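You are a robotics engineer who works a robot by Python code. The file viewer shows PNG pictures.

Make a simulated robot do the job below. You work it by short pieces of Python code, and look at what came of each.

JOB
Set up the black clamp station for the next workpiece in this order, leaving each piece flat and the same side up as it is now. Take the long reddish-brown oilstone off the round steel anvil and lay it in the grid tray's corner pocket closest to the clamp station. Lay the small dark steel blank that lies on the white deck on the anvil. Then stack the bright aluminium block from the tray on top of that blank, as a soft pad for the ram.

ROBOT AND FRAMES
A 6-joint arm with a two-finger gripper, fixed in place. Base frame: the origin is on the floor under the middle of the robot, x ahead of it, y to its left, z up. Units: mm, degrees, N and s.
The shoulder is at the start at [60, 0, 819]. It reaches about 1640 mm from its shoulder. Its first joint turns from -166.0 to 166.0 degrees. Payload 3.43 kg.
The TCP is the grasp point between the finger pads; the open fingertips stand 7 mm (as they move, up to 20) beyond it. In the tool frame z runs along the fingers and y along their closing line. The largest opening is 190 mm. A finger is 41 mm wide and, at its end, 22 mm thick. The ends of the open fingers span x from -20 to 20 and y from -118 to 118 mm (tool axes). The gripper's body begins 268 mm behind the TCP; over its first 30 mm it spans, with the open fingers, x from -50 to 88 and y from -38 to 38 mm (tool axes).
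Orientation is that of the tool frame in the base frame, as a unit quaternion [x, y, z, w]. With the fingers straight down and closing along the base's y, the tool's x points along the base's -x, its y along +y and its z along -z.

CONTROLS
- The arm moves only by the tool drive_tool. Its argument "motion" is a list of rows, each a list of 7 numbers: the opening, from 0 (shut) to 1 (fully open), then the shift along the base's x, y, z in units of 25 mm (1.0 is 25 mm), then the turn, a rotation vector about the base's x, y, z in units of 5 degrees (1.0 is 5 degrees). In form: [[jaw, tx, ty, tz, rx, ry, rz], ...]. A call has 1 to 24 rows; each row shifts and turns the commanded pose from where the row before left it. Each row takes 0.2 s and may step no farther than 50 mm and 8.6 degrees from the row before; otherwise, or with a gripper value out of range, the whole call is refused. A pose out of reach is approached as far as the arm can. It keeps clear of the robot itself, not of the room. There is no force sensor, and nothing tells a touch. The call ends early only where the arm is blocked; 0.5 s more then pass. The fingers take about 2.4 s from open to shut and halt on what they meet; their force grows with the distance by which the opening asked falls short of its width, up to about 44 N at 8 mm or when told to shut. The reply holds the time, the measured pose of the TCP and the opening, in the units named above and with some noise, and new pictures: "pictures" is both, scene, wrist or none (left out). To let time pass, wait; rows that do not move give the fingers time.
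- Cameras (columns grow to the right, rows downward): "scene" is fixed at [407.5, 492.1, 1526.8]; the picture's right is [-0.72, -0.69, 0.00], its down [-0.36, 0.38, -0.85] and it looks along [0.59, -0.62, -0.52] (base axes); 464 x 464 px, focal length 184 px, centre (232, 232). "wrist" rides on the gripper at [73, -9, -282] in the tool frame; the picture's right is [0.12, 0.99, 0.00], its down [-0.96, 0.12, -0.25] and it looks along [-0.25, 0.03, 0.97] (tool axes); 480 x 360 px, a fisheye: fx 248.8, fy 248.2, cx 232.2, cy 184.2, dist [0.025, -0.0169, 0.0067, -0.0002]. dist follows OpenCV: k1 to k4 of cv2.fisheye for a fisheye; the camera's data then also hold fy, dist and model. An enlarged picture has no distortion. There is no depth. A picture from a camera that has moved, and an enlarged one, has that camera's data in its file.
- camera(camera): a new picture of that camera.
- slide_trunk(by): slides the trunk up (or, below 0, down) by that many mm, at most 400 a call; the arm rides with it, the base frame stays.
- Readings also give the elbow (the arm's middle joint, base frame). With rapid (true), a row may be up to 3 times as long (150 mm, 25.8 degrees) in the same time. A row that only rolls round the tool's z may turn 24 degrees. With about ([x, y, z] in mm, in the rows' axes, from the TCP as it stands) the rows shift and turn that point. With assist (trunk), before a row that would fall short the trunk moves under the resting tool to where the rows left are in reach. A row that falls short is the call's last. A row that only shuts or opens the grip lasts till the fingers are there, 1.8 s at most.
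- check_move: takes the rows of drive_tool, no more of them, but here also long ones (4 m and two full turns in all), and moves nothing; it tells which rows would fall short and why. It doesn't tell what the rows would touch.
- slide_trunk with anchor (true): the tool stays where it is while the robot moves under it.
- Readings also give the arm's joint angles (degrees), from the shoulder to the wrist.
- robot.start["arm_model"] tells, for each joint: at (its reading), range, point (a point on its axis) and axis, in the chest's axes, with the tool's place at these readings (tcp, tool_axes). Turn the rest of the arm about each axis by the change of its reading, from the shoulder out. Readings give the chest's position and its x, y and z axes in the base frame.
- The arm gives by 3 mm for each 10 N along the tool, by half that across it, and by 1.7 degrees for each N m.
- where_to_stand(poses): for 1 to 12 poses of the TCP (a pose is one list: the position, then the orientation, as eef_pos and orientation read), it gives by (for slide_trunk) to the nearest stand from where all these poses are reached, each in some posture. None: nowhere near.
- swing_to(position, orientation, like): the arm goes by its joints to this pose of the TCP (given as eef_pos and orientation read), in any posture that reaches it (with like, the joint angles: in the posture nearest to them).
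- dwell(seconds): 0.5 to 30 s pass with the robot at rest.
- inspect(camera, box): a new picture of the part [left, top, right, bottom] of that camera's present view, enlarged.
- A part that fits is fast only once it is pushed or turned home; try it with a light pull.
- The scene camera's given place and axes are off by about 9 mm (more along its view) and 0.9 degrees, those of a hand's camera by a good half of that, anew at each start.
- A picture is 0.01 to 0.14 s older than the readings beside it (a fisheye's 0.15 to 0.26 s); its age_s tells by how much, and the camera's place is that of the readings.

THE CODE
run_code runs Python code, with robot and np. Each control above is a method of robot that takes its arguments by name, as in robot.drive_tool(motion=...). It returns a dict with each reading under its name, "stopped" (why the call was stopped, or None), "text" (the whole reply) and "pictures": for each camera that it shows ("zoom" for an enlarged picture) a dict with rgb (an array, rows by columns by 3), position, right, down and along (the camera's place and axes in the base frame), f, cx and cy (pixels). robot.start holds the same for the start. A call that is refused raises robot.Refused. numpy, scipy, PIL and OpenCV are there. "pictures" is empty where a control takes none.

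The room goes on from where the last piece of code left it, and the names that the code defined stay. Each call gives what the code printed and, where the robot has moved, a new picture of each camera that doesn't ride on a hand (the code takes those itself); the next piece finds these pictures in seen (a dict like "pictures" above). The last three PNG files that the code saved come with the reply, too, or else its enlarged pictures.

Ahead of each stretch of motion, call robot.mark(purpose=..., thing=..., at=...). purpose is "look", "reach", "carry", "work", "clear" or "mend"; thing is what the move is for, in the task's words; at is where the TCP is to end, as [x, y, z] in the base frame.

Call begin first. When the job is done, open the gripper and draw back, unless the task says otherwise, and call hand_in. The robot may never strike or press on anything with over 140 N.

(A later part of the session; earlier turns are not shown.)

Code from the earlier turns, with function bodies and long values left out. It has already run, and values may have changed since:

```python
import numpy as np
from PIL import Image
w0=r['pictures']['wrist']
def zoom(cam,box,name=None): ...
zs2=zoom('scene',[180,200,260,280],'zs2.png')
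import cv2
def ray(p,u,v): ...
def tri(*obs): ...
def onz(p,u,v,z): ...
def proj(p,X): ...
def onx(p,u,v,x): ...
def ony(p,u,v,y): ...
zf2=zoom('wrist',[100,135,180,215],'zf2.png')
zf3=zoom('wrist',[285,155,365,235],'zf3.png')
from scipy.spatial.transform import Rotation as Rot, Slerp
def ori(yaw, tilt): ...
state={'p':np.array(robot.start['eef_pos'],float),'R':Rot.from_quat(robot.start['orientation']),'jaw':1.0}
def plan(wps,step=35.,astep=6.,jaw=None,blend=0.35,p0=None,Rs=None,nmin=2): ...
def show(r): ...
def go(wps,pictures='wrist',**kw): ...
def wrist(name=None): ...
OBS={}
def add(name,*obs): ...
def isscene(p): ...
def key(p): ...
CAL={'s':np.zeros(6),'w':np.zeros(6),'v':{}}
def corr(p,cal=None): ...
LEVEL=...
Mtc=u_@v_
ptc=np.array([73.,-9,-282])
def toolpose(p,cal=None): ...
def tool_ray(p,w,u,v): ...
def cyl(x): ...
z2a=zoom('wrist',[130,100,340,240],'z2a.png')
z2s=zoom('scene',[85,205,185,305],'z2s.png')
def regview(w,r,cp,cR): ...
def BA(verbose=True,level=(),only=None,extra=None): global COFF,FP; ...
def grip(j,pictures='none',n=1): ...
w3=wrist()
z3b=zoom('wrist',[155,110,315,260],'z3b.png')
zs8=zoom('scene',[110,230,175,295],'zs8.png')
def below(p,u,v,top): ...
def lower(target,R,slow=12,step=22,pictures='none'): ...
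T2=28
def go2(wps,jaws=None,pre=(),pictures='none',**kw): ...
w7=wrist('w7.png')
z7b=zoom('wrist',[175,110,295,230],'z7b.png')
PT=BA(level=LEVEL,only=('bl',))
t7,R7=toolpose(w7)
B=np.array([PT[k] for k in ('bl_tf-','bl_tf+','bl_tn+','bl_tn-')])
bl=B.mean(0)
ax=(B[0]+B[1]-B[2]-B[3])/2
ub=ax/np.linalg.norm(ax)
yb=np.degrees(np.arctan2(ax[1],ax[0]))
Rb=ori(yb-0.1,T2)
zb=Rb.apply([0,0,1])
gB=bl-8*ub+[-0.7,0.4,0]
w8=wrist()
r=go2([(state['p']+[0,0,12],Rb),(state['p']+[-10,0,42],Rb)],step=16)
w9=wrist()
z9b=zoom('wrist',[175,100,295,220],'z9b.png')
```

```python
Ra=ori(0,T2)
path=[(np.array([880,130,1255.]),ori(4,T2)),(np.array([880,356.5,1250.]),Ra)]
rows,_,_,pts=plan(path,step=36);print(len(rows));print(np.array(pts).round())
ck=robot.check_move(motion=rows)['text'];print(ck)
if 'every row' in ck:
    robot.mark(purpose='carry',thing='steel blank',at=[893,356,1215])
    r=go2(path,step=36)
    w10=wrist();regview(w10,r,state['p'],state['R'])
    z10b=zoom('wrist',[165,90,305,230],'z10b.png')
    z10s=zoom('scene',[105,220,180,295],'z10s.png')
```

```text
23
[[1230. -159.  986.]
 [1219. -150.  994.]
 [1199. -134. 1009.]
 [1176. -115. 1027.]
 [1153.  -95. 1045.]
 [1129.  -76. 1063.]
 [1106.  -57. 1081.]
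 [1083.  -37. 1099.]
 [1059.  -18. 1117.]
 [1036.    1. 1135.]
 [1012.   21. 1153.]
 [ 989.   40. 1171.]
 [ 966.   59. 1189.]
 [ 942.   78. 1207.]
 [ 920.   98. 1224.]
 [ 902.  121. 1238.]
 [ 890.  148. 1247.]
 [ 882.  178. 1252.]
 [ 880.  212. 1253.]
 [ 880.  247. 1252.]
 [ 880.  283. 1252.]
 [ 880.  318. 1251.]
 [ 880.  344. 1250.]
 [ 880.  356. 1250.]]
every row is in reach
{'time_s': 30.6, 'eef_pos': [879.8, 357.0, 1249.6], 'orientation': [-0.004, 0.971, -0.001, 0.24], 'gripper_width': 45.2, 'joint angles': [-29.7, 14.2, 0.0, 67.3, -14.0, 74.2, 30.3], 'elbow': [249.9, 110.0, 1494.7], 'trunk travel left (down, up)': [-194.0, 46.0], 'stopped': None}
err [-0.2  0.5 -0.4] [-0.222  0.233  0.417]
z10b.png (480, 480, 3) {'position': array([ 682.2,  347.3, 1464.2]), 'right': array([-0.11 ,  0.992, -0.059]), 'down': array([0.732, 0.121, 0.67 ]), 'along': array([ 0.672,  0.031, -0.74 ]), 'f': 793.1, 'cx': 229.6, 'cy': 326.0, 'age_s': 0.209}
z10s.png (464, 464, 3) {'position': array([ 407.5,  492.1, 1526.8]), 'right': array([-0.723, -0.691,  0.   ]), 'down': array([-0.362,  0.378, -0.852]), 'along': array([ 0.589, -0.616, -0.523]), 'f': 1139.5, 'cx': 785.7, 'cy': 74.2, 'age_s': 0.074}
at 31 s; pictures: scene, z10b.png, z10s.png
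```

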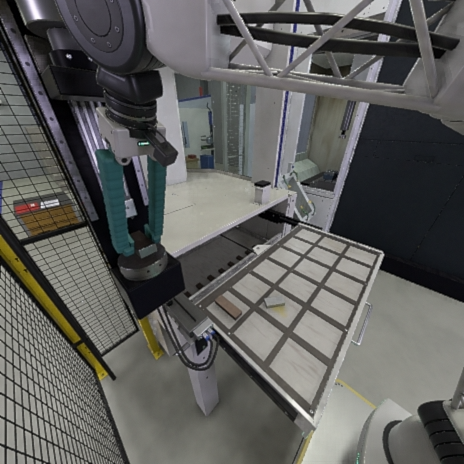

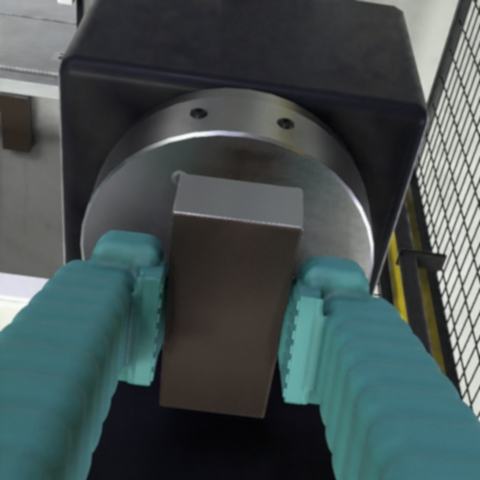

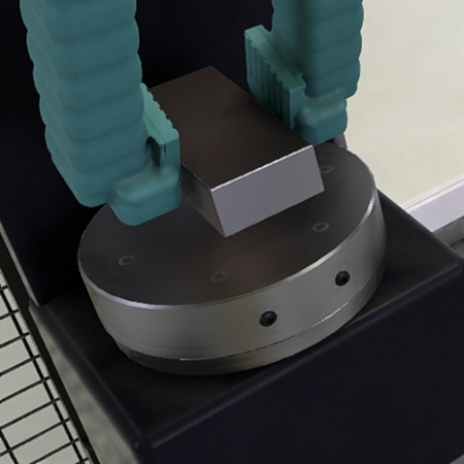

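```python
add('h-',(z10b,199,113),(z10s,342,278));add('h+',(z10b,286,123),(z10s,268,318));add('as+',(z10s,220,276));add('as-',(z10s,321,227))
for k,(a,b) in {'hb_tn-':((173,211),(313,145)),'hb_tn+':((303,229),(211,190)),'hb_bn-':((181,173),(324,190)),'hb_bn+':((303,189),(225,237)),'hb_tf-':((160,405),(211,66))}.items(): add(k,(z10b,*a),(z10s,*b))
PT=BA(level=LEVEL,only=('hb','as','h+','h-','bl_b'))
za=(PT['as+'][2]+PT['as-'][2])/2
hexs=np.array([onz(corr(zs8),u,v,za) for u,v in ((217,248),(334,191),(339,124),(244,110),(132,157),(111,229))]);anv=hexs.mean(0);print('anvil',anv)
print('back',[np.round(onz(corr(zs8),u,v,za),1) for u,v in ((230,92),(180,112),(140,130))])
print(toolpose(w10)[0],toolpose(w8)[0])
```

```text
scene [0.615 2.346 7.844 0.419 0.14  0.421] wrist [ 2.173  1.134  0.368 -0.353 -0.014 -0.475] sd [0.503 0.676 1.246 0.092 0.088 0.074] FP [ 18.354  87.771 -33.204] [0.205 0.336 1.762] coff [-0.036 -0.342 -1.186 -0.004  0.024 -0.113] cost 119.68601340246222
[ 472.1  211.1 1643.4] [ 1.062 -0.186 -1.236 -0.262  0.007  0.057] tool-cmd [ 0.138 -0.001 -0.503] [ 0.063 -0.252  0.135]
[ 644.8  346.7 1504.4] [ 0.096  0.612  0.322  0.339 -0.138  0.043] tool-cmd [-2.52  -0.618 -1.036] [-0.303  0.454  0.176]
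[ 682.2  347.3 1464.2] [-0.051  0.275  0.505  0.101 -0.005  0.08 ] tool-cmd [-0.703  0.144 -0.961] [-0.143  0.067  0.26 ]
[ 713.8  342.6 1466.9] [ 0.685  2.008  0.917 -0.047  0.122  0.031] tool-cmd [ 0.447 -0.369 -1.35 ] [-0.054 -0.068  0.111]
[ 716.1  345.4 1462.7] [-1.086  0.256  0.058 -0.056  0.086  0.041] tool-cmd [ 0.942 -1.051 -2.069] [0.08  0.015 0.141]
[ 724.5  347.1 1437.1] [-0.725  1.674  1.243 -0.088 -0.026 -0.02 ] tool-cmd [ 0.122 -0.025 -1.971] [-0.131 -0.033  0.065]
[ 852.  -109.3 1011.7] [ 0.221 -0.055 -0.089 -0.059 -0.034  0.016] tool-cmd [-0.261 -1.496 -1.546] [-0.107  0.027 -0.002]
[ 853.6 -113.1  950.8] [-1.793  0.849  0.692 -0.142 -0.084 -0.033] tool-cmd [-0.359  0.261 -1.101] [ 0.054 -0.043 -0.053]
[1016.3 -234.  1237. ] [ 0.137  0.842  0.952 -0.181 -0.075 -0.111] tool-cmd [ 0.968 -0.346 -0.927] [0.081 0.122 0.127]
[-2.2 -0.8][ 0.7 -0.2][ 2.6 -0.9][-0.4 -0.1][2.2 3.3][0.2 0.9][-0.9 -2.2][-0.7  1.4][ 1.4 -0.7][-0.8 -1.9][-4.1  3.8][0.3 0.8]
as+ [ 863.2  379.9 1181.6] sd [0.8 0.4 1.7] [0.4, 1.2, 0.4, 0.3, 0.3, 0.5, 1.1, 0.5]
as- [ 863.   331.6 1181.7] sd [0.8 0.4 1.7] [0.8, 1.2, 1.2, 1.1, 0.4, 0.3, 1.6, 0.8]
h+ [ 840.6  372.1 1165.7] sd [0.8 0.4 1.8] [0.8, 0.6, 0.9, 0.5, 0.2, 0.7, 0.5, 0.4, 0.2]
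h- [ 841.5  336.  1165.3] sd [0.8 0.3 1.8] [0.3, 0.6, 0.8, 0.5, 0.6, 0.8, 0.9, 0.6, 0.3]
bl_bn+ [1194.7 -147.8  912.1] sd [1.  0.7 1.7] [0.4, 0.6, 0.4, 0.3]
bl_bf+ [1292.1 -124.3  912. ] sd [1.5 1.  1.8] [0.7, 0.5, 0.8]
bl_bn- [1205.6 -191.1  911.9] sd [1.1 0.7 1.8] [0.9, 1.0, 0.1, 0.3]
hb_tn- [ 839.4  334.  1240.6] sd [1.3 0.5 2. ] [0.1, 0.2]
hb_tn+ [ 839.1  378.5 1241.1] sd [1.2 0.4 1.9] [0.6, 0.8]
hb_bn- [ 839.3  334.2 1216.6] sd [1.3 0.5 2. ] [0.5, 0.7]
hb_bn+ [ 839.   378.8 1216.7] sd [1.2 0.4 2. ] [0.2, 0.3]
hb_tf- [ 939.2  335.2 1240.5] sd [2.3 0.6 2.2] [0.4, 0.4]
anvil [ 904.58   356.079 1181.645]
back [array([ 964.7,  329.9, 1181.6]), array([ 965.4,  352.1, 1181.6]), array([ 964.5,  369.8, 1181.6])]
[ 879.297  356.644 1249.039] [1238.073 -159.674  941.111]
at 31 s; pictures: none, as the robot has not moved
```

```python
pl=state['p']+[13.8,-0.7,-35.4]
Ra2=ori(-0.4,T2)
robot.mark(purpose='carry',thing='steel blank',at=list(pl))
r=lower(pl,Ra2,slow=11,step=15)
w11=wrist();regview(w11,r,state['p'],state['R'])
z11b=zoom('wrist',[165,90,305,230],'z11b.png')
z11s=zoom('scene',[105,220,180,295],'z11s.png')
```

```text
{'time_s': 31.9, 'eef_pos': [893.2, 355.3, 1213.9], 'orientation': [0.001, 0.97, -0.002, 0.242], 'gripper_width': 45.2, 'joint angles': [-29.2, 14.7, 0.0, 70.6, -14.4, 70.5, 31.3], 'elbow': [259.9, 108.8, 1494.0], 'trunk travel left (down, up)': [-194.0, 46.0], 'stopped': None}
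err [-0.6 -0.5 -0.7] [-0.195 -0.016  0.233]
z11b.png (480, 480, 3) {'position': array([ 695.1,  346.9, 1428.3]), 'right': array([-0.101,  0.993, -0.06 ]), 'down': array([0.734, 0.115, 0.669]), 'along': array([ 0.672,  0.023, -0.74 ]), 'f': 793.1, 'cx': 229.6, 'cy': 326.0, 'age_s': 0.202}
z11s.png (464, 464, 3) {'position': array([ 407.5,  492.1, 1526.8]), 'right': array([-0.723, -0.691,  0.   ]), 'down': array([-0.362,  0.378, -0.852]), 'along': array([ 0.589, -0.616, -0.523]), 'f': 1139.5, 'cx': 785.7, 'cy': 74.2, 'age_s': 0.068}
at 32 s; pictures: scene, z11b.png, z11s.png
```

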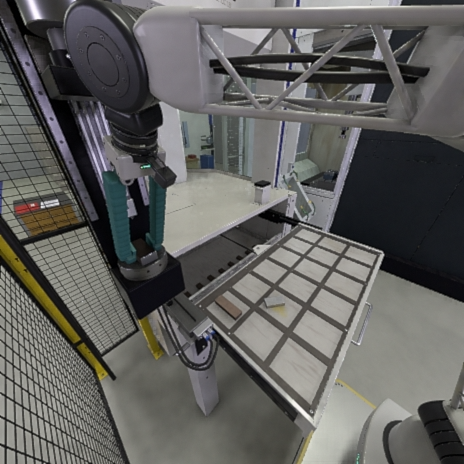

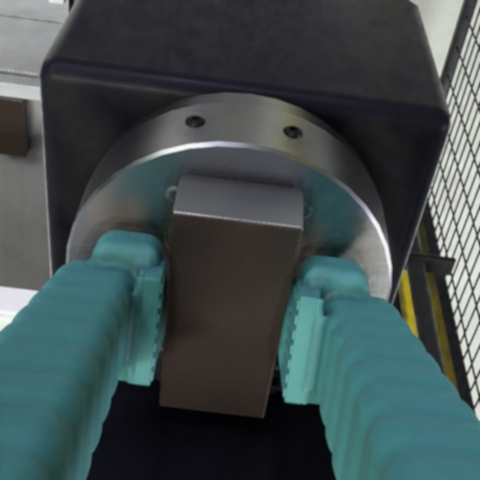

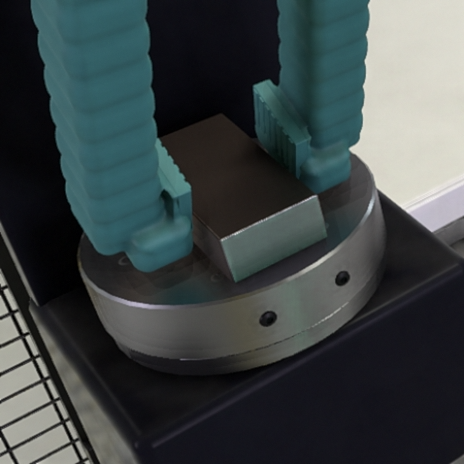

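```python
add('h-',(z11b,195,122));add('h+',(z11b,293,132))
for k in [k for k in OBS if k.startswith('hb_')]: OBS.pop(k)
for k,(a,b) in {'ab_tn-':((173,211),(317,194)),'ab_tn+':((303,229),(221,239)),'ab_bn-':((181,173),(328,235)),'ab_bn+':((303,189),(235,282)),'ab_tf-':((160,405),(220,113))}.items(): add(k,(z11b,*a),(z11s,*b))
PT=BA(level=LEVEL,only=('ab','as','al'))
A=np.array([PT['al_t%d'%i] for i in (1,2,3,4)]);al=A.mean(0);ax=(A[0]+A[1]-A[2]-A[3])/2;ax[2]=0;ua=ax/np.linalg.norm(ax);ya=np.degrees(np.arctan2(ax[1],ax[0]))
print(al,ya,np.linalg.norm(ax),np.linalg.norm(A[0]-A[1]))
Rl=ori(ya,T2);zl=Rl.apply([0,0,1]);gA=al-8*ua+[0,0,9];preA=gA-90*zl
za_=Ra2.apply([0,0,1]);up=state['p']-48*za_
path=[(np.array([775,225,1235.]),ori(12,T2)),(preA,Rl)]
rows,_,_,pts=plan(path,step=37,p0=up);print(len(rows),preA)
print(robot.check_move(motion=[[0.42]+list((up-state['p'])/25)+[0,0,0]]+rows+[[0.42]+list((gA-preA)/25)+[0,0,0]])['text'])
```

```text
scene [0.645 2.558 7.976 0.42  0.138 0.415] wrist [ 2.128  1.039  0.564 -0.357 -0.004 -0.471] sd [0.501 0.674 1.224 0.092 0.087 0.074] FP [ 18.355  87.785 -32.942] [0.204 0.336 1.739] coff [-0.133 -0.378 -1.142 -0.001  0.014 -0.132] cost 123.36198307732366
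[ 472.1  211.1 1643.4] [ 1.046 -0.187 -1.237 -0.255 -0.     0.047] tool-cmd [ 0.111 -0.059 -0.511] [ 0.052 -0.246  0.143]
[ 644.8  346.7 1504.4] [ 0.102  0.509  0.233  0.345 -0.14   0.033] tool-cmd [-2.674 -0.642 -1.063] [-0.313  0.459  0.182]
[ 682.2  347.3 1464.2] [-0.128  0.149  0.407  0.114 -0.015  0.094] tool-cmd [-0.897 -0.007 -1.011] [-0.142  0.08   0.243]
[ 695.1  346.9 1428.3] [ 0.471  1.128  0.85  -0.108  0.131  0.08 ] tool-cmd [-0.176 -0.35  -0.649] [-0.107 -0.083  0.205]
[ 713.8  342.6 1466.9] [ 0.676  1.892  0.848 -0.045  0.122  0.018] tool-cmd [ 0.31  -0.396 -1.371] [-0.062 -0.067  0.121]
[ 716.1  345.4 1462.7] [-1.073  0.168 -0.002 -0.049  0.083  0.028] tool-cmd [ 0.813 -1.07  -2.097] [0.069 0.021 0.148]
[ 724.5  347.1 1437.1] [-0.733  1.546  1.18  -0.088 -0.025 -0.033] tool-cmd [-0.016 -0.05  -2.   ] [-0.139 -0.034  0.074]
[ 852.  -109.3 1011.7] [ 0.259 -0.069 -0.125 -0.061 -0.031  0.007] tool-cmd [-0.315 -1.53  -1.524] [-0.105  0.025  0.007]
[ 853.6 -113.1  950.8] [-1.738  0.832  0.663 -0.145 -0.083 -0.041] tool-cmd [-0.419  0.236 -1.081] [ 0.058 -0.047 -0.045]
[1016.3 -234.  1237. ] [ 0.138  0.79   0.908 -0.18  -0.074 -0.121] tool-cmd [ 0.899 -0.368 -0.932] [0.075 0.121 0.135]
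[-2.1 -0.8][ 0.8 -0.2][ 2.8 -1. ][-0.3 -0.2][2.2 3.3][0.2 1. ][-0.9 -2.1][-0.7  1.4][ 1.4 -0.7][-0.7 -2. ][-4.   3.7][0.4 0.9]
as+ [ 863.2  379.9 1181.4] sd [0.8 0.4 1.7] [0.3, 1.2, 0.4, 0.3, 0.2, 0.5, 1.1, 0.5]
as- [ 862.9  331.6 1181.4] sd [0.8 0.3 1.7] [0.8, 1.2, 1.2, 1.1, 0.4, 0.4, 1.6, 0.8]
al_t1 [736.2 -97.3 719. ] sd [0.7 0.7 1.4] [0.8, 0.6, 0.1]
al_t2 [700.8 -71.8 719.2] sd [0.7 0.7 1.4] [2.7, 1.1, 0.3]
al_t3 [ 643.1 -152.   719.1] sd [0.8 0.9 1.4] [0.7, 0.8, 0.3]
al_t4 [ 678.  -177.6  718.8] sd [0.7 0.9 1.4] [1.4, 0.4, 0.4]
al_b2 [701.5 -74.5 691.9] sd [1.2 2.7 4.4] [0.4, 0.3]
ab_tn- [ 852.6  333.2 1206.6] sd [1.4 0.5 2.1] [0.0, 0.0]
ab_tn+ [ 852.8  377.4 1207. ] sd [1.3 0.4 2. ] [0.8, 1.0]
ab_bn- [ 852.3  333.3 1183.1] sd [1.3 0.5 2.1] [0.1, 0.1]
ab_bn+ [ 852.5  377.5 1182.8] sd [1.2 0.4 2. ] [0.5, 0.6]
ab_tf- [ 952.5  333.7 1206.3] sd [2.6 0.6 2.4] [0.7, 0.9]
[ 689.513 -124.65   719.038] 54.15152485743902 99.0034910155279 43.5869372085435
22 [ 660.083 -165.383  807.503]
every row is in reach
at 32 s; pictures: scene
```

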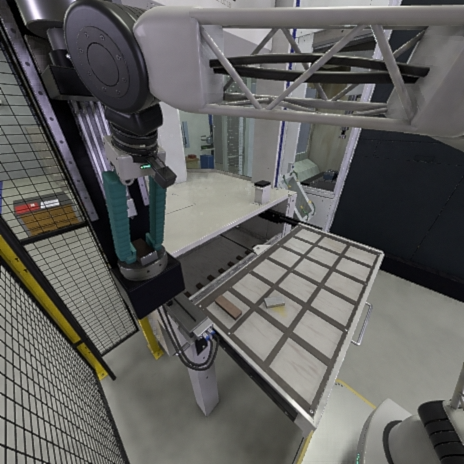

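```python
za1=zoom('scene',[135,248,163,276],'za1.png')
za2=zoom('wrist',[210,125,260,165],'za2.png')
```

```text
za1.png (464, 464, 3) {'position': array([ 407.5,  492.1, 1526.8]), 'right': array([-0.723, -0.691,  0.   ]), 'down': array([-0.362,  0.378, -0.852]), 'along': array([ 0.589, -0.616, -0.523]), 'f': 2947.0, 'cx': 1560.0, 'cy': -248.0, 'age_s': 0.068}
za2.png (480, 480, 3) {'position': array([ 695.1,  346.9, 1428.3]), 'right': array([-0.101,  0.993, -0.06 ]), 'down': array([0.734, 0.115, 0.669]), 'along': array([ 0.672,  0.023, -0.74 ]), 'f': 1790.6, 'cx': 219.0, 'cy': 527.3, 'age_s': 0.202}
at 32 s; pictures: za1.png, za2.png
```

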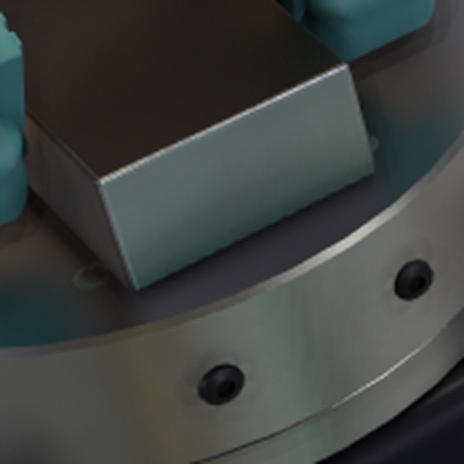

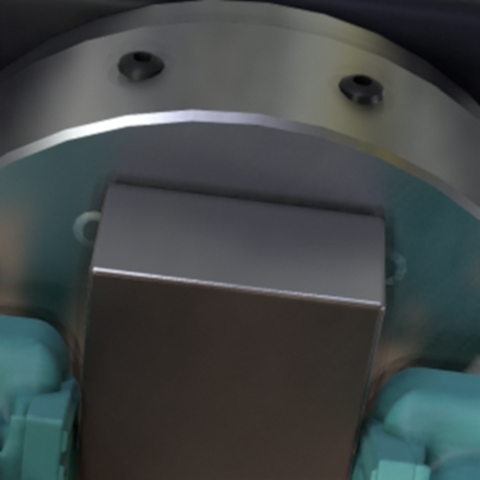

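```python
robot.mark(purpose='clear',thing='steel blank',at=list(up))
r=go2([(up,Ra2)],jaws=[(0,0.41)],pre=[[0.41,0,0,0,0,0,0]],step=30)
if not r['stopped']:
    robot.mark(purpose='reach',thing='aluminium block',at=list(gA))
    r=go2(path,step=37)
w12=wrist();regview(w12,r,state['p'],state['R'])
z12b=zoom('wrist',[175,110,295,230],'z12b.png')
z12s=zoom('scene',[105,220,180,295],'z12s.png')
z12t=zoom('scene',[255,265,315,325],'z12t.png')
```

```text
{'time_s': 34.1, 'eef_pos': [870.0, 355.9, 1256.0], 'orientation': [0.001, 0.97, -0.002, 0.242], 'gripper_width': 77.8, 'joint angles': [-30.3, 13.6, 0.0, 67.4, -14.5, 74.9, 31.2], 'elbow': [247.5, 108.7, 1492.4], 'trunk travel left (down, up)': [-194.0, 46.0], 'stopped': None}
err [-1.266 -0.057 -0.981] [-0.195 -0.016  0.233]
{'time_s': 39.0, 'eef_pos': [659.1, -165.7, 806.6], 'orientation': [-0.441, 0.864, 0.11, 0.217], 'gripper_width': 77.8, 'joint angles': [33.9, 11.5, 0.0, 123.8, 37.9, 50.2, -114.2], 'elbow': [215.6, -104.0, 1505.4], 'trunk travel left (down, up)': [-194.0, 46.0], 'stopped': None}
err [-0.983 -0.317 -0.903] [ 0.085 -0.154 -0.089]
z12b.png (480, 480, 3) {'position': array([ 547.7, -331.4, 1019.1]), 'right': array([-0.867,  0.496, -0.057]), 'down': array([0.334, 0.661, 0.672]), 'along': array([ 0.371,  0.563, -0.738]), 'f': 949.2, 'cx': 228.3, 'cy': 298.5, 'age_s': 0.202}
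z12s.png (464, 464, 3) {'position': array([ 407.5,  492.1, 1526.8]), 'right': array([-0.723, -0.691,  0.   ]), 'down': array([-0.362,  0.378, -0.852]), 'along': array([ 0.589, -0.616, -0.523]), 'f': 1139.5, 'cx': 785.7, 'cy': 74.2, 'age_s': 0.067}
z12t.png (464, 464, 3) {'position': array([ 407.5,  492.1, 1526.8]), 'right': array([-0.723, -0.691,  0.   ]), 'down': array([-0.362,  0.378, -0.852]), 'along': array([ 0.589, -0.616, -0.523]), 'f': 1424.4, 'cx': -177.9, 'cy': -255.2, 'age_s': 0.067}
at 39 s; pictures: scene, z12b.png, z12s.png, z12t.png
```

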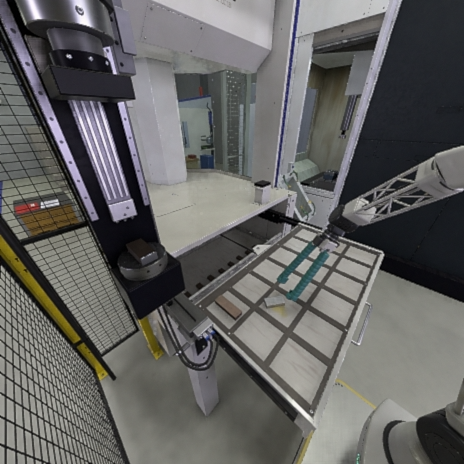

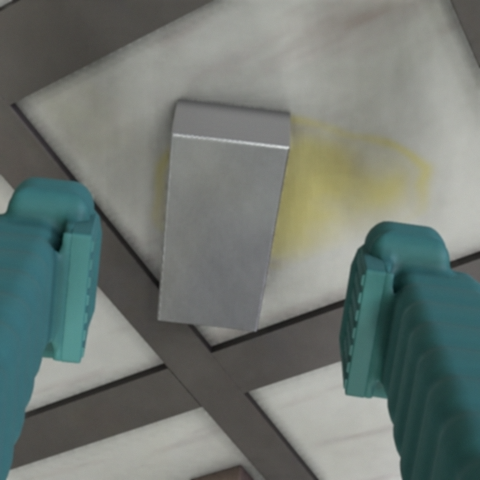

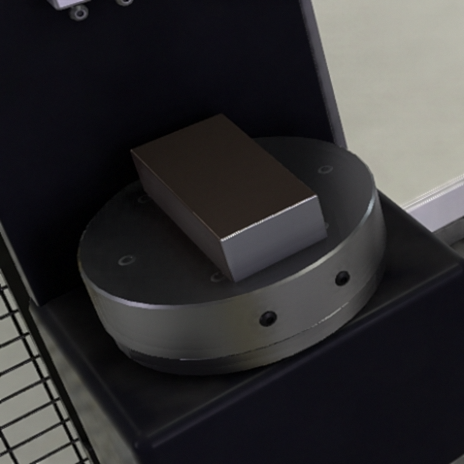

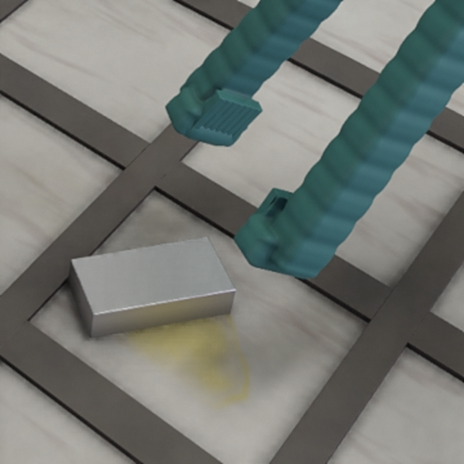

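```python
for k,c in {'al_t4':(173,134),'al_t3':(289,148),'al_t2':(257,332),'al_t1':(159,320)}.items(): add(k,(z12b,*c))
for k,c in {'al_t4':(208,238),'al_t3':(235,288),'al_t2':(93,311),'al_t1':(70,260)}.items(): add(k,(z12t,*c))
PT=BA(level=LEVEL,only=('al','pk4'))
print(below(z12b,177,99,PT['al_t4']),below(z12b,291,113,PT['al_t3']),below(z12t,91,337,PT['al_t2']))
A=np.array([PT['al_t%d'%i] for i in (1,2,3,4)]);al=A.mean(0);ax=(A[0]+A[1]-A[2]-A[3])/2;ax[2]=0;ua=ax/np.linalg.norm(ax);ya=np.degrees(np.arctan2(ax[1],ax[0]))
print(al,ya,np.linalg.norm(ax),np.linalg.norm(A[0]-A[1]),np.linalg.norm(A[2]-A[3]))
t12,R12=toolpose(w12);print((A-t12)@R12,t12-state['p'])
```

```text
scene [1.032 2.423 7.944 0.43  0.105 0.395] wrist [ 2.015  0.94   0.363 -0.39   0.019 -0.493] sd [0.49  0.662 1.211 0.088 0.085 0.071] FP [ 18.354  87.763 -33.212] [0.204 0.331 1.726] coff [-0.272 -0.389 -1.158  0.017 -0.015 -0.12 ] cost 134.6732779009987
[ 472.1  211.1 1643.4] [ 1.112 -0.189 -1.194 -0.233 -0.03   0.046] tool-cmd [ 0.02  -0.152 -0.583] [ 0.021 -0.227  0.137]
[ 547.7 -331.4 1019.1] [-1.317  1.768  0.157 -0.048 -0.086  0.059] tool-cmd [-1.756 -0.202 -1.227] [ 0.136 -0.184 -0.056]
[ 644.8  346.7 1504.4] [ 0.099  0.548  0.236  0.363 -0.145  0.022] tool-cmd [-2.707 -0.679 -1.101] [-0.326  0.476  0.185]
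[ 682.2  347.3 1464.2] [-0.097  0.058  0.372  0.107 -0.025  0.096] tool-cmd [-0.957 -0.037 -1.02 ] [-0.148  0.071  0.235]
[ 695.1  346.9 1428.3] [ 0.503  1.045  0.816 -0.118  0.12   0.082] tool-cmd [-0.222 -0.375 -0.645] [-0.112 -0.093  0.197]
[ 713.8  342.6 1466.9] [ 0.713  1.77   0.812 -0.056  0.111  0.021] tool-cmd [ 0.236 -0.422 -1.384] [-0.067 -0.079  0.113]
[ 716.1  345.4 1462.7] [-1.043  0.122 -0.021 -0.046  0.075  0.031] tool-cmd [ 0.753 -1.091 -2.12 ] [0.064 0.023 0.141]
[ 724.5  347.1 1437.1] [-0.699  1.44   1.143 -0.099 -0.035 -0.03 ] tool-cmd [-0.075 -0.072 -1.999] [-0.143 -0.046  0.067]
[ 852.  -109.3 1011.7] [ 0.181 -0.263 -0.171 -0.075 -0.022 -0.041] tool-cmd [-0.267 -1.65  -1.561] [-0.091  0.003  0.051]
[ 853.6 -113.1  950.8] [-1.78   0.731  0.653 -0.153 -0.094 -0.053] tool-cmd [-0.315  0.194 -1.105] [ 0.067 -0.062 -0.042]
[1016.3 -234.  1237. ] [ 0.162  0.847  0.964 -0.213 -0.086 -0.117] tool-cmd [ 1.103 -0.322 -0.819] [0.082 0.087 0.126]
[-2.1 -0.8][ 0.8 -0.1][ 2.8 -0.9][-0.3 -0.1][2.2 3.2][0.2 0.9][-0.9 -2.2][-0.7  1.7][ 1.3 -0.5][-0.5 -1.9][-3.9  3.9][0.3 0.7]
al_t1 [736.5 -97.5 719. ] sd [0.6 0.6 1.3] [0.8, 0.6, 0.1, 0.4, 1.2]
al_t2 [701.  -72.1 719.3] sd [0.6 0.7 1.3] [2.8, 1.1, 0.3, 1.1, 2.1]
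al_t3 [ 643.5 -152.4  719.2] sd [0.6 0.7 1.3] [0.7, 0.8, 0.3, 0.2, 0.7]
al_t4 [ 678.7 -177.9  719.2] sd [0.6 0.7 1.3] [2.0, 0.8, 0.2, 1.5, 1.6]
al_b2 [701.8 -74.8 692. ] sd [1.1 2.7 4.3] [0.4, 0.3]
pk4f+ [736.8 -51.8 698.5] sd [0.7 0.7 1.3] [0.8, 1.8, 0.5]
[ 679.862 -178.848  695.206] [ 643.239 -152.253  694.409] [700.477 -72.42  694.919]
[ 689.942 -124.987  719.147] 54.33134667567139 98.83112781506605 43.62401107596056 43.45250235083031
[[-47.657 -23.308 124.661]
 [-47.63   20.317 124.271]
 [ 39.418  19.828  77.663]
 [ 39.426 -23.627  77.75 ]] [-1.756 -0.202 -1.227]
at 39 s; pictures: none, as the robot has not moved
```

```python
Rl=ori(ya,T2);zl=Rl.apply([0,0,1])
gA=al-8.5*ua+[1.2,0.3,0];gA[2]=695.3+31.2+1.2
robot.mark(purpose='reach',thing='aluminium block',at=list(gA))
r=go2([(gA-25*zl,Rl),(gA,Rl)],step=20)
if not r['stopped']:
    r=grip(0.0)
    w13=wrist();regview(w13,r,state['p'],state['R'])
    z13b=zoom('wrist',[175,100,295,220],'z13b.png')
    if 38<r['gripper_width']<50:
        robot.mark(purpose='carry',thing='aluminium block',at=[893,356,1238])
        r=go2([(state['p']+[0,0,12],Rl),(state['p']+[0,4,44],Rl)],step=16)
        z14b=zoom('wrist',[175,100,295,220],'z14b.png')
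        z14t=zoom('scene',[250,265,310,325],'z14t.png')
```

```text
{'time_s': 40.8, 'eef_pos': [683.9, -132.5, 725.2], 'orientation': [-0.445, 0.862, 0.11, 0.215], 'gripper_width': 77.8, 'joint angles': [29.6, 17.0, 0.0, 127.5, 44.6, 41.7, -119.9], 'elbow': [280.0, -122.4, 1481.0], 'trunk travel left (down, up)': [-194.0, 46.0], 'stopped': None}
err [-2.286 -0.907 -2.5  ] [-0.09  -0.056  0.254]
{'time_s': 42.2, 'eef_pos': [684.0, -132.6, 724.9], 'orientation': [-0.445, 0.862, 0.109, 0.216], 'gripper_width': 44.5, 'joint angles': [29.6, 17.0, 0.0, 127.6, 44.8, 41.6, -120.0], 'elbow': [280.0, -122.4, 1481.0], 'trunk travel left (down, up)': [-194.0, 46.0], 'stopped': None}
z13b.png (480, 480, 3) {'position': array([ 577. , -299.2,  939.8]), 'right': array([-0.87 ,  0.49 , -0.058]), 'down': array([0.33 , 0.665, 0.669]), 'along': array([ 0.367,  0.563, -0.741]), 'f': 940.5, 'cx': 228.1, 'cy': 339.2, 'age_s': 0.186}
{'time_s': 44.3, 'eef_pos': [684.5, -128.2, 772.1], 'orientation': [-0.445, 0.863, 0.108, 0.214], 'gripper_width': 0.0, 'joint angles': [29.1, 13.8, 0.0, 125.5, 40.8, 45.0, -114.2], 'elbow': [247.6, -104.6, 1496.3], 'trunk travel left (down, up)': [-194.0, 46.0], 'stopped': None}
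err [-1.686 -0.607  0.4  ] [-0.351 -0.034  0.166]
z14b.png (480, 480, 3) {'position': array([ 576.7, -293.3,  985.9]), 'right': array([-0.869,  0.49 , -0.061]), 'down': array([0.331, 0.669, 0.666]), 'along': array([ 0.367,  0.558, -0.744]), 'f': 940.5, 'cx': 228.1, 'cy': 339.2, 'age_s': 0.193}
z14t.png (464, 464, 3) {'position': array([ 407.5,  492.1, 1526.8]), 'right': array([-0.723, -0.691,  0.   ]), 'down': array([-0.362,  0.378, -0.852]), 'along': array([ 0.589, -0.616, -0.523]), 'f': 1424.4, 'cx': -139.2, 'cy': -255.2, 'age_s': 0.092}
at 44 s; pictures: scene, z13b.png, z14b.png, z14t.png
```

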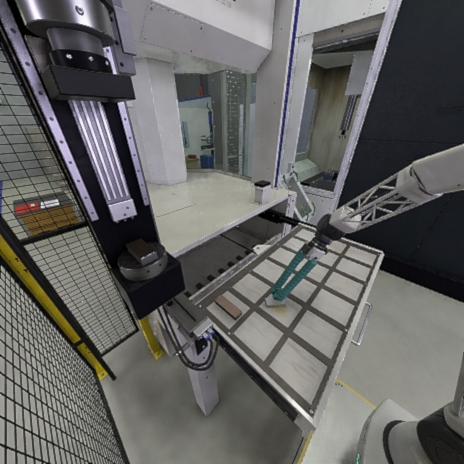

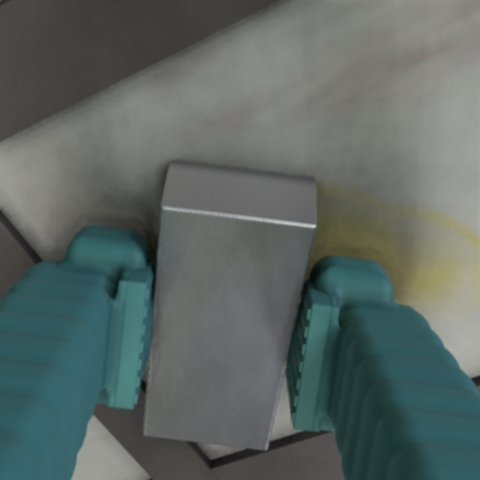

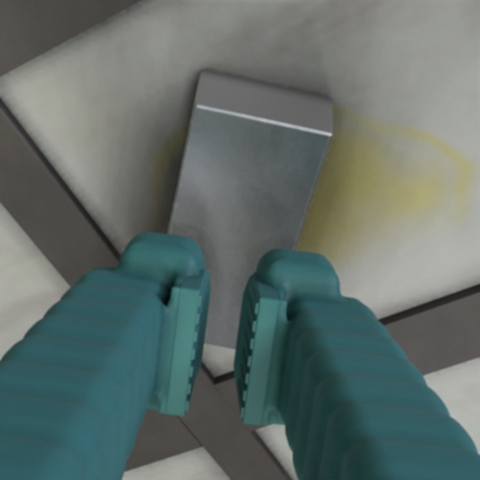

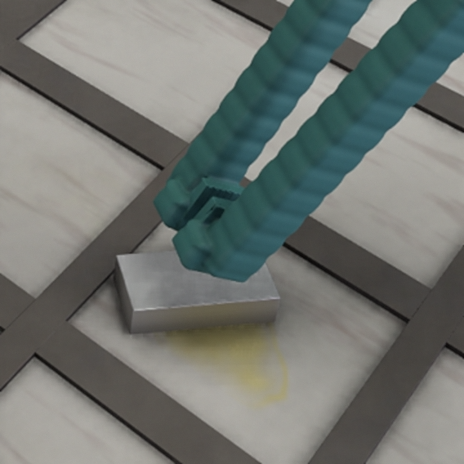

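```python
w14=wrist('w14.png');regview(w14,r,state['p'],state['R']);print(w14['position'],w14['age_s'])
z15b=zoom('wrist',[195,140,275,220],'z15b.png')
z15t=zoom('scene',[258,275,298,315],'z15t.png')
def padpt(p,w,u,v,x):
    o,d=tool_ray(p,w,u,v);return o+d*(x-o[0])/d[0]
for nm,p,w,c in (('190',zf2,w0,((313,184),(307,362))),('190+',zf3,w0,((158,177),(119,346))),('150',z3b,w3,((42,175),(38,277))),('87',z7b,w7,((77,233),(66,360))),('78',z12b,w12,((92,236),(81,362))),('45',z9b,w9,((147,281),(133,408))),('45+',z9b,w9,((312,304),(294,428))),('0',z14b,w14,((200,291),(185,416))),('0+',z14b,w14,((259,299),(241,424)))):
    print(nm,padpt(p,w,*c[0],18.35),padpt(p,w,*c[1],-18.35))
```

```text
[ 576.7 -293.3  985.9] 0.193
z15b.png (480, 480, 3) {'position': array([ 576.7, -293.3,  985.9]), 'right': array([-0.869,  0.49 , -0.061]), 'down': array([0.331, 0.669, 0.666]), 'along': array([ 0.367,  0.558, -0.744]), 'f': 1464.1, 'cx': 222.8, 'cy': 265.5, 'age_s': 0.193}
z15t.png (464, 464, 3) {'position': array([ 407.5,  492.1, 1526.8]), 'right': array([-0.723, -0.691,  0.   ]), 'down': array([-0.362,  0.378, -0.852]), 'along': array([ 0.589, -0.616, -0.523]), 'f': 2136.6, 'cx': -301.6, 'cy': -498.8, 'age_s': 0.092}
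190 [ 18.35  -88.079 -32.342] [-18.35  -87.131 -34.476]
190+ [ 18.35   88.515 -31.453] [-18.35   87.387 -33.579]
150 [ 18.35  -73.299 -16.703] [-18.35 -69.35 -29.3 ]
87 [ 18.35  -42.416 -24.474] [-18.35  -42.191 -25.576]
78 [ 18.35  -38.067 -25.936] [-18.35  -37.899 -25.715]
45 [ 18.35  -23.411 -21.823] [-18.35  -23.269 -25.475]
45+ [ 18.35   23.254 -24.907] [-18.35   23.46  -25.852]
0 [ 18.35   -8.255 -26.329] [-18.35   -8.157 -26.893]
0+ [ 18.35    8.225 -27.113] [-18.35    8.009 -27.906]
at 44 s; pictures: w14.png, z15b.png, z15t.png
```

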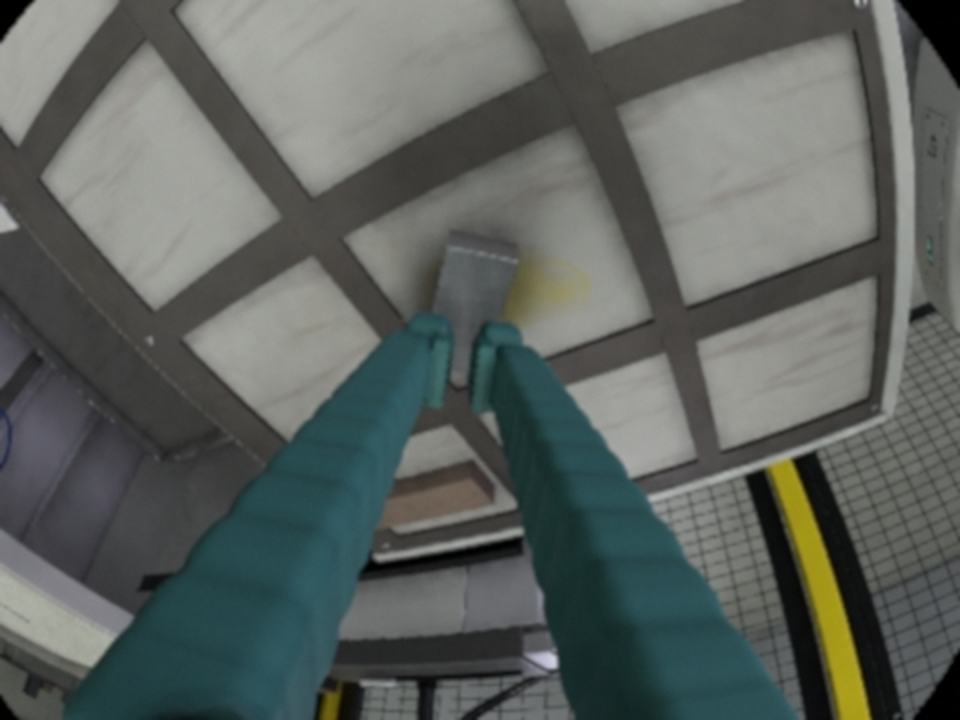

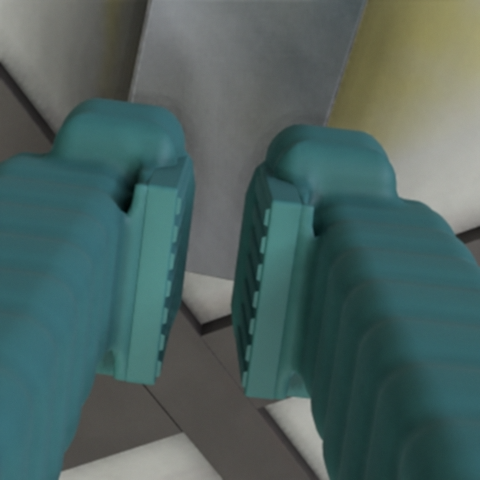

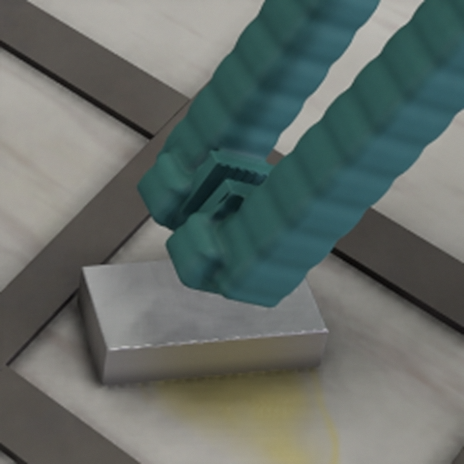

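```python
zt_=al[2]
print('scene',[np.round(onz(corr(z15t),u,v,zt_),1) for u,v in ((80,268),(108,349),(328,329))])
print('scene old',[np.round(onz(corr(z12t),u,v,zt_),1) for u,v in ((70,260),(93,311),(235,288),(208,238))])
# wrist: use the commanded pose with the offsets seen here
def asview(p,t,R):
    q=dict(p);M=R@Mtc;q['position']=t+R@ptc;q['right'],q['down'],q['along']=M.T
    c=CAL['w'];M2=M@Rot.from_rotvec(np.radians(c[3:])).as_matrix();q['position']=q['position']+M@c[:3];q['right'],q['down'],q['along']=M2.T
    return q
for nm,c in (('pic',corr(z14b)),('read',asview(z14b,np.array(r['eef_pos']),Rot.from_quat(r['orientation']).as_matrix()))):
    print(nm,[np.round(onz(c,u,v,zt_),1) for u,v in ((332,135),(196,105))],'far edge',np.round(onz(c,222,346,zt_),1))
print(tri((corr(z15t),328,329),(corr(z14b),332,135)))
print('bottoms',below(z15t,103,385,onz(corr(z15t),108,349,zt_)),below(z15t,322,366,onz(corr(z15t),328,329,zt_)))
t13,R13=toolpose(w13);print(t13,(A-t13)@R13)
print([np.round(onz(corr(z13b),u,v,zt_),1) for u,v in ((144,435),(267,449),(316,227),(161,208))])
```

```text
scene [array([ 735.2, -102.2,  719.1]), array([701.5, -74.8, 719.1]), array([ 636.7, -149.9,  719.1])]
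scene old [array([736.5, -96.4, 719.1]), array([702.1, -73.2, 719.1]), array([ 643.5, -152.9,  719.1]), array([ 677.8, -176.8,  719.1])]
pic [array([ 636.3, -150.4,  719.1]), array([ 669.7, -179.2,  719.1])] far edge [712.7 -86.  719.1]
read [array([ 637. , -148. ,  719.1]), array([ 670.7, -177.1,  719.1])] far edge [714.  -83.2 719.1]
(array([ 636.59 , -150.154,  718.766]), [0.2, 0.2])
bottoms [701.466 -74.887 694.661] [ 635.837 -150.203  694.414]
[ 684.145 -133.955  724.993] [[-50.145 -21.54   33.5  ]
 [-50.475  22.083  33.232]
 [ 36.769  22.43  -13.017]
 [ 37.134 -21.021 -13.052]]
[array([735.7, -99.6, 719.1]), array([699.5, -74.6, 719.1]), array([ 642.5, -154. ,  719.1]), array([ 679. , -179.5,  719.1])]
at 44 s; pictures: none, as the robot has not moved
```

```python
al2=np.array([685.8,-126.5,719.0]);ya2=49.4;ua2=np.array([np.cos(np.radians(ya2)),np.sin(np.radians(ya2)),0])
Rl2=ori(ya2,T2)
gA2=al2-7*ua2+[1.9,0.9,0];gA2[2]=727.6
robot.mark(purpose='mend',thing='aluminium block',at=list(gA2))
r=go2([(gA2+[0,0,22],Rl2),(gA2,Rl2)],jaws=[(0,0.38)],pre=[[0.38,0,0,0,0,0,0]],step=14)
if not r['stopped']:
    r=grip(0.0,n=3)
    w16=wrist();regview(w16,r,state['p'],state['R'])
    z16b=zoom('wrist',[175,100,295,220],'z16b.png')
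    z16t=zoom('scene',[258,275,298,315])
    if 38<r['gripper_width']<50:
        r=robot.drive_tool(motion=[[0,0,0,d/25,0,0,0] for d in (1.,1.5,1.5,1.5,1.)]+[[0,0,0,0,0,0,0]]*2);state['p']=state['p']+[0,0,6.5];show(r)
        z17b=zoom('wrist',[175,100,295,220],'z17b.png')
        z17t=zoom('scene',[258,275,298,315])
        Image.fromarray(np.hstack([z16t['rgb'],z17t['rgb']])).save('z17t.png')
```

```text
{'time_s': 47.2, 'eef_pos': [682.4, -131.4, 727.2], 'orientation': [-0.407, 0.881, 0.101, 0.22], 'gripper_width': 72.3, 'joint angles': [29.3, 15.8, 0.0, 129.4, 46.8, 38.9, -117.2], 'elbow': [267.5, -115.6, 1484.9], 'trunk travel left (down, up)': [-194.0, 46.0], 'stopped': None}
err [-0.745 -0.485 -0.4  ] [-0.032 -0.057  0.176]
{'time_s': 48.7, 'eef_pos': [682.4, -131.5, 726.8], 'orientation': [-0.408, 0.881, 0.101, 0.219], 'gripper_width': 45.0, 'joint angles': [29.3, 15.8, 0.0, 129.4, 46.8, 39.0, -117.1], 'elbow': [267.5, -115.6, 1484.9], 'trunk travel left (down, up)': [-194.0, 46.0], 'stopped': None}
z16b.png (480, 480, 3) {'position': array([ 560.4, -287.4,  940.7]), 'right': array([-0.825,  0.563, -0.055]), 'down': array([0.388, 0.633, 0.67 ]), 'along': array([ 0.412,  0.531, -0.741]), 'f': 940.5, 'cx': 228.1, 'cy': 339.2, 'age_s': 0.188}
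None (464, 464, 3) {'position': array([ 407.5,  492.1, 1526.8]), 'right': array([-0.723, -0.691,  0.   ]), 'down': array([-0.362,  0.378, -0.852]), 'along': array([ 0.589, -0.616, -0.523]), 'f': 2136.6, 'cx': -301.6, 'cy': -498.8, 'age_s': 0.087}
{'time_s': 50.3, 'eef_pos': [682.7, -131.8, 733.9], 'orientation': [-0.408, 0.881, 0.101, 0.219], 'gripper_width': 45.0, 'joint angles': [29.3, 15.3, 0.0, 129.1, 46.1, 39.5, -116.2], 'elbow': [263.3, -114.9, 1489.9], 'trunk travel left (down, up)': [-194.0, 46.0], 'stopped': None}
z17b.png (480, 480, 3) {'position': array([ 559.5, -289.1,  947.3]), 'right': array([-0.824,  0.563, -0.056]), 'down': array([0.389, 0.635, 0.668]), 'along': array([ 0.412,  0.529, -0.742]), 'f': 940.5, 'cx': 228.1, 'cy': 339.2, 'age_s': 0.198}
None (464, 464, 3) {'position': array([ 407.5,  492.1, 1526.8]), 'right': array([-0.723, -0.691,  0.   ]), 'down': array([-0.362,  0.378, -0.852]), 'along': array([ 0.589, -0.616, -0.523]), 'f': 2136.6, 'cx': -301.6, 'cy': -498.8, 'age_s': 0.097}
at 50 s; pictures: scene, z16b.png, z17b.png, z17t.png
```

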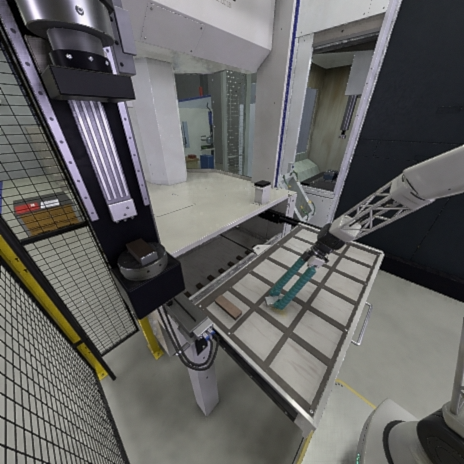

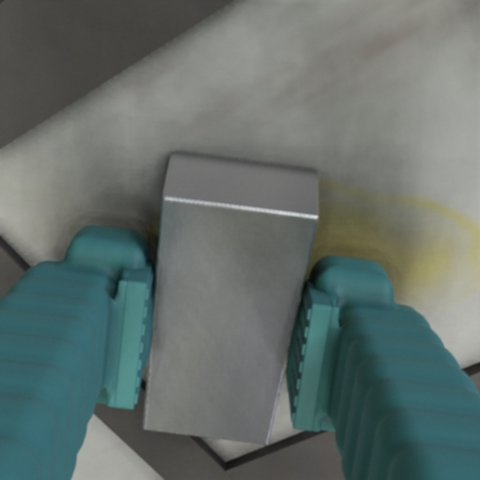

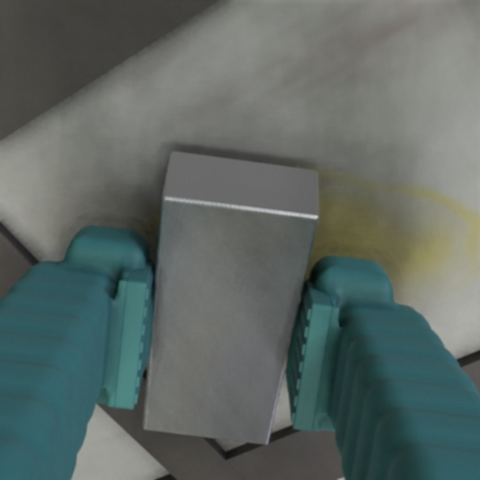

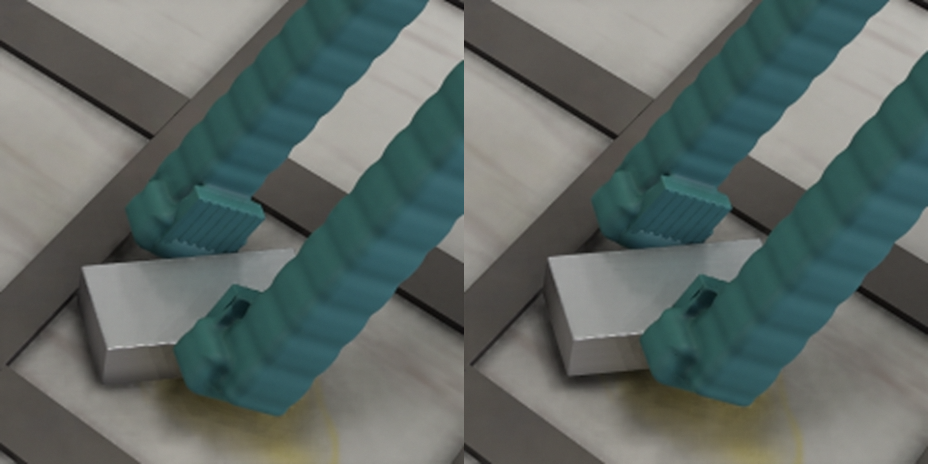

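```python
def shift(a,b,box):
    x0,y0,x1,y1=box
    ga=cv2.cvtColor(a['rgb'],cv2.COLOR_RGB2GRAY)[y0:y1,x0:x1].astype(np.float32);gb=cv2.cvtColor(b['rgb'],cv2.COLOR_RGB2GRAY)[y0:y1,x0:x1].astype(np.float32)
    W=np.eye(2,3,dtype=np.float32)
    try:
        cc,W=cv2.findTransformECC(ga,gb,W,cv2.MOTION_TRANSLATION,(3,100,1e-5),None,3);return round(cc,3),W[:,2]
    except Exception as e: return 'fail'
print(shift(z16b,z17b,(175,185,305,230)))
robot.mark(purpose='carry',thing='aluminium block',at=[896,356,1238])
ds=(3,5,7,8,8,7,5,2)
r=robot.drive_tool(motion=[[0,0,0,d/25,0,0,0] for d in ds]+[[0,0,0,0,0,0,0]]*3);state['p']=state['p']+[0,0,sum(ds)];show(r)
z18b=zoom('wrist',[175,100,295,220],'z18b.png')
print(shift(z16b,z18b,(175,185,305,230)))
z18t=zoom('scene',[258,270,298,310],'z18t.png')
```

```text
(0.995, array([ 0.07 , -0.012], dtype=float32))
{'time_s': 52.5, 'eef_pos': [682.3, -131.6, 776.8], 'orientation': [-0.408, 0.881, 0.101, 0.219], 'gripper_width': 45.0, 'joint angles': [29.3, 12.4, 0.0, 126.7, 41.8, 43.4, -110.5], 'elbow': [232.3, -97.8, 1502.9], 'trunk travel left (down, up)': [-194.0, 46.0], 'stopped': None}
z18b.png (480, 480, 3) {'position': array([ 561.5, -286.9,  992.7]), 'right': array([-0.825,  0.562, -0.054]), 'down': array([0.389, 0.635, 0.667]), 'along': array([ 0.41 ,  0.53 , -0.743]), 'f': 940.5, 'cx': 228.1, 'cy': 339.2, 'age_s': 0.204}
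(0.962, array([-0.032, -0.067], dtype=float32))
z18t.png (464, 464, 3) {'position': array([ 407.5,  492.1, 1526.8]), 'right': array([-0.723, -0.691,  0.   ]), 'down': array([-0.362,  0.378, -0.852]), 'along': array([ 0.589, -0.616, -0.523]), 'f': 2136.6, 'cx': -301.6, 'cy': -440.8, 'age_s': 0.069}
at 53 s; pictures: scene, z18b.png, z18t.png
```

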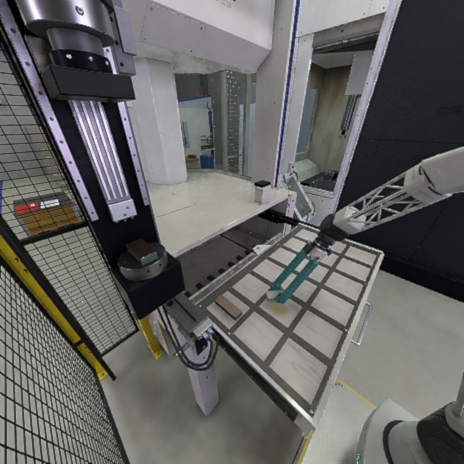

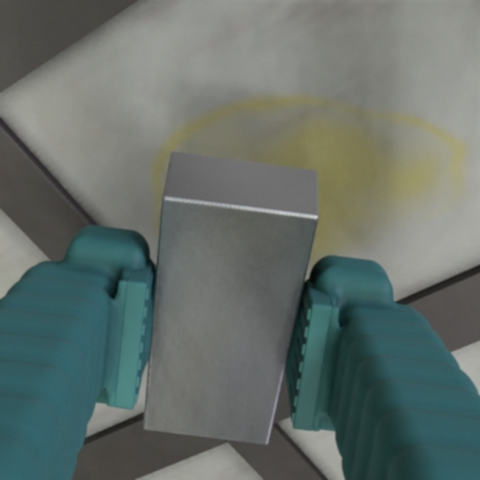

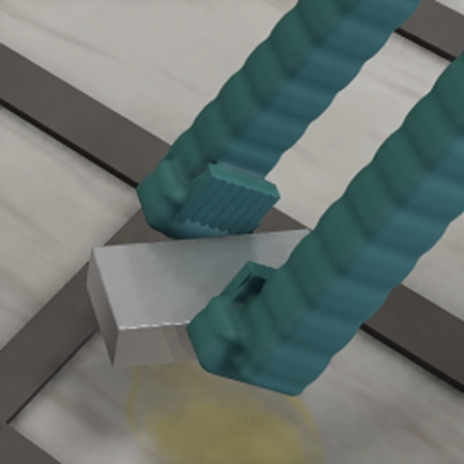

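```python
print(tri((corr(z2a),157,398),(corr(z2s),240,45)),tri((corr(z2a),270,409),(corr(z2s),136,76)))
print(tri((corr(z2a),213,402),(corr(z2s),187,68)))
print('blank top',[np.round(onz(corr(z12s),u,v,1205.6),1) for u,v in ((131,150),(220,113),(317,194),(221,239))])
Ra3=ori(0,T2)
path=[(np.array([810,130,1268.]),ori(8,T2)),(np.array([884,356.,1263.]),Ra3)]
rows,_,_,pts=plan(path,step=36);print(len(rows));print(np.array(pts).round())
print(robot.check_move(motion=rows[:24])['text'])
```

```text
(array([ 953.866,  324.263, 1284.534]), [0.1, 0.1]) (array([ 945.844,  386.403, 1289.062]), [0.3, 0.3])
(array([ 960.967,  355.796, 1277.438]), [0.3, 0.3])
blank top [array([ 953.4,  377.2, 1205.6]), array([ 954.6,  333.4, 1205.6]), array([ 854.2,  332.6, 1205.6]), array([ 854.3,  376.6, 1205.6])]
24
[[ 683. -131.  779.]
 [ 687. -123.  793.]
 [ 694. -109.  819.]
 [ 702.  -93.  850.]
 [ 710.  -76.  881.]
 [ 718.  -60.  912.]
 [ 726.  -43.  943.]
 [ 734.  -27.  974.]
 [ 742.  -10. 1005.]
 [ 750.    6. 1036.]
 [ 758.   23. 1067.]
 [ 766.   39. 1098.]
 [ 774.   56. 1129.]
 [ 782.   72. 1160.]
 [ 790.   89. 1191.]
 [ 798.  107. 1219.]
 [ 807.  128. 1241.]
 [ 817.  154. 1256.]
 [ 827.  183. 1265.]
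 [ 838.  216. 1266.]
 [ 849.  250. 1265.]
 [ 860.  284. 1265.]
 [ 872.  318. 1264.]
 [ 880.  344. 1263.]
 [ 884.  356. 1263.]]
every row is in reach
at 53 s; pictures: scene
```

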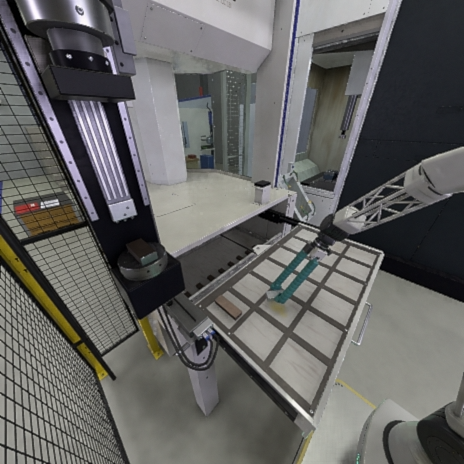

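```python
robot.mark(purpose='carry',thing='aluminium block',at=[897,355,1238])
r=go2(path,step=36)
w19=wrist();regview(w19,r,state['p'],state['R'])
z19c=zoom('wrist',[175,100,295,220])
print(shift(z16b,z19c,(175,185,305,230)))
z19b=zoom('wrist',[165,90,305,230],'z19b.png')
z19s=zoom('scene',[105,210,180,285],'z19s.png')
```

```text
{'time_s': 57.9, 'eef_pos': [882.2, 354.7, 1261.4], 'orientation': [-0.001, 0.97, 0.003, 0.244], 'gripper_width': 45.0, 'joint angles': [-29.4, 14.2, 0.0, 66.0, -13.5, 74.9, 29.8], 'elbow': [252.4, 108.2, 1491.3], 'trunk travel left (down, up)': [-194.0, 46.0], 'stopped': None}
err [-1.8 -1.3 -1.6] [ 0.306 -0.239  0.194]
None (480, 480, 3) {'position': array([ 681.7,  343.5, 1473.7]), 'right': array([-0.111,  0.993, -0.052]), 'down': array([0.729, 0.117, 0.674]), 'along': array([ 0.675,  0.036, -0.737]), 'f': 940.5, 'cx': 228.1, 'cy': 339.2, 'age_s': 0.195}
(0.93, array([-93.641, -13.092], dtype=float32))
z19b.png (480, 480, 3) {'position': array([ 681.7,  343.5, 1473.7]), 'right': array([-0.111,  0.993, -0.052]), 'down': array([0.729, 0.117, 0.674]), 'along': array([ 0.675,  0.036, -0.737]), 'f': 793.1, 'cx': 229.6, 'cy': 326.0, 'age_s': 0.195}
z19s.png (464, 464, 3) {'position': array([ 407.5,  492.1, 1526.8]), 'right': array([-0.723, -0.691,  0.   ]), 'down': array([-0.362,  0.378, -0.852]), 'along': array([ 0.589, -0.616, -0.523]), 'f': 1139.5, 'cx': 785.7, 'cy': 136.1, 'age_s': 0.093}
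at 58 s; pictures: scene, z19b.png, z19s.png
```

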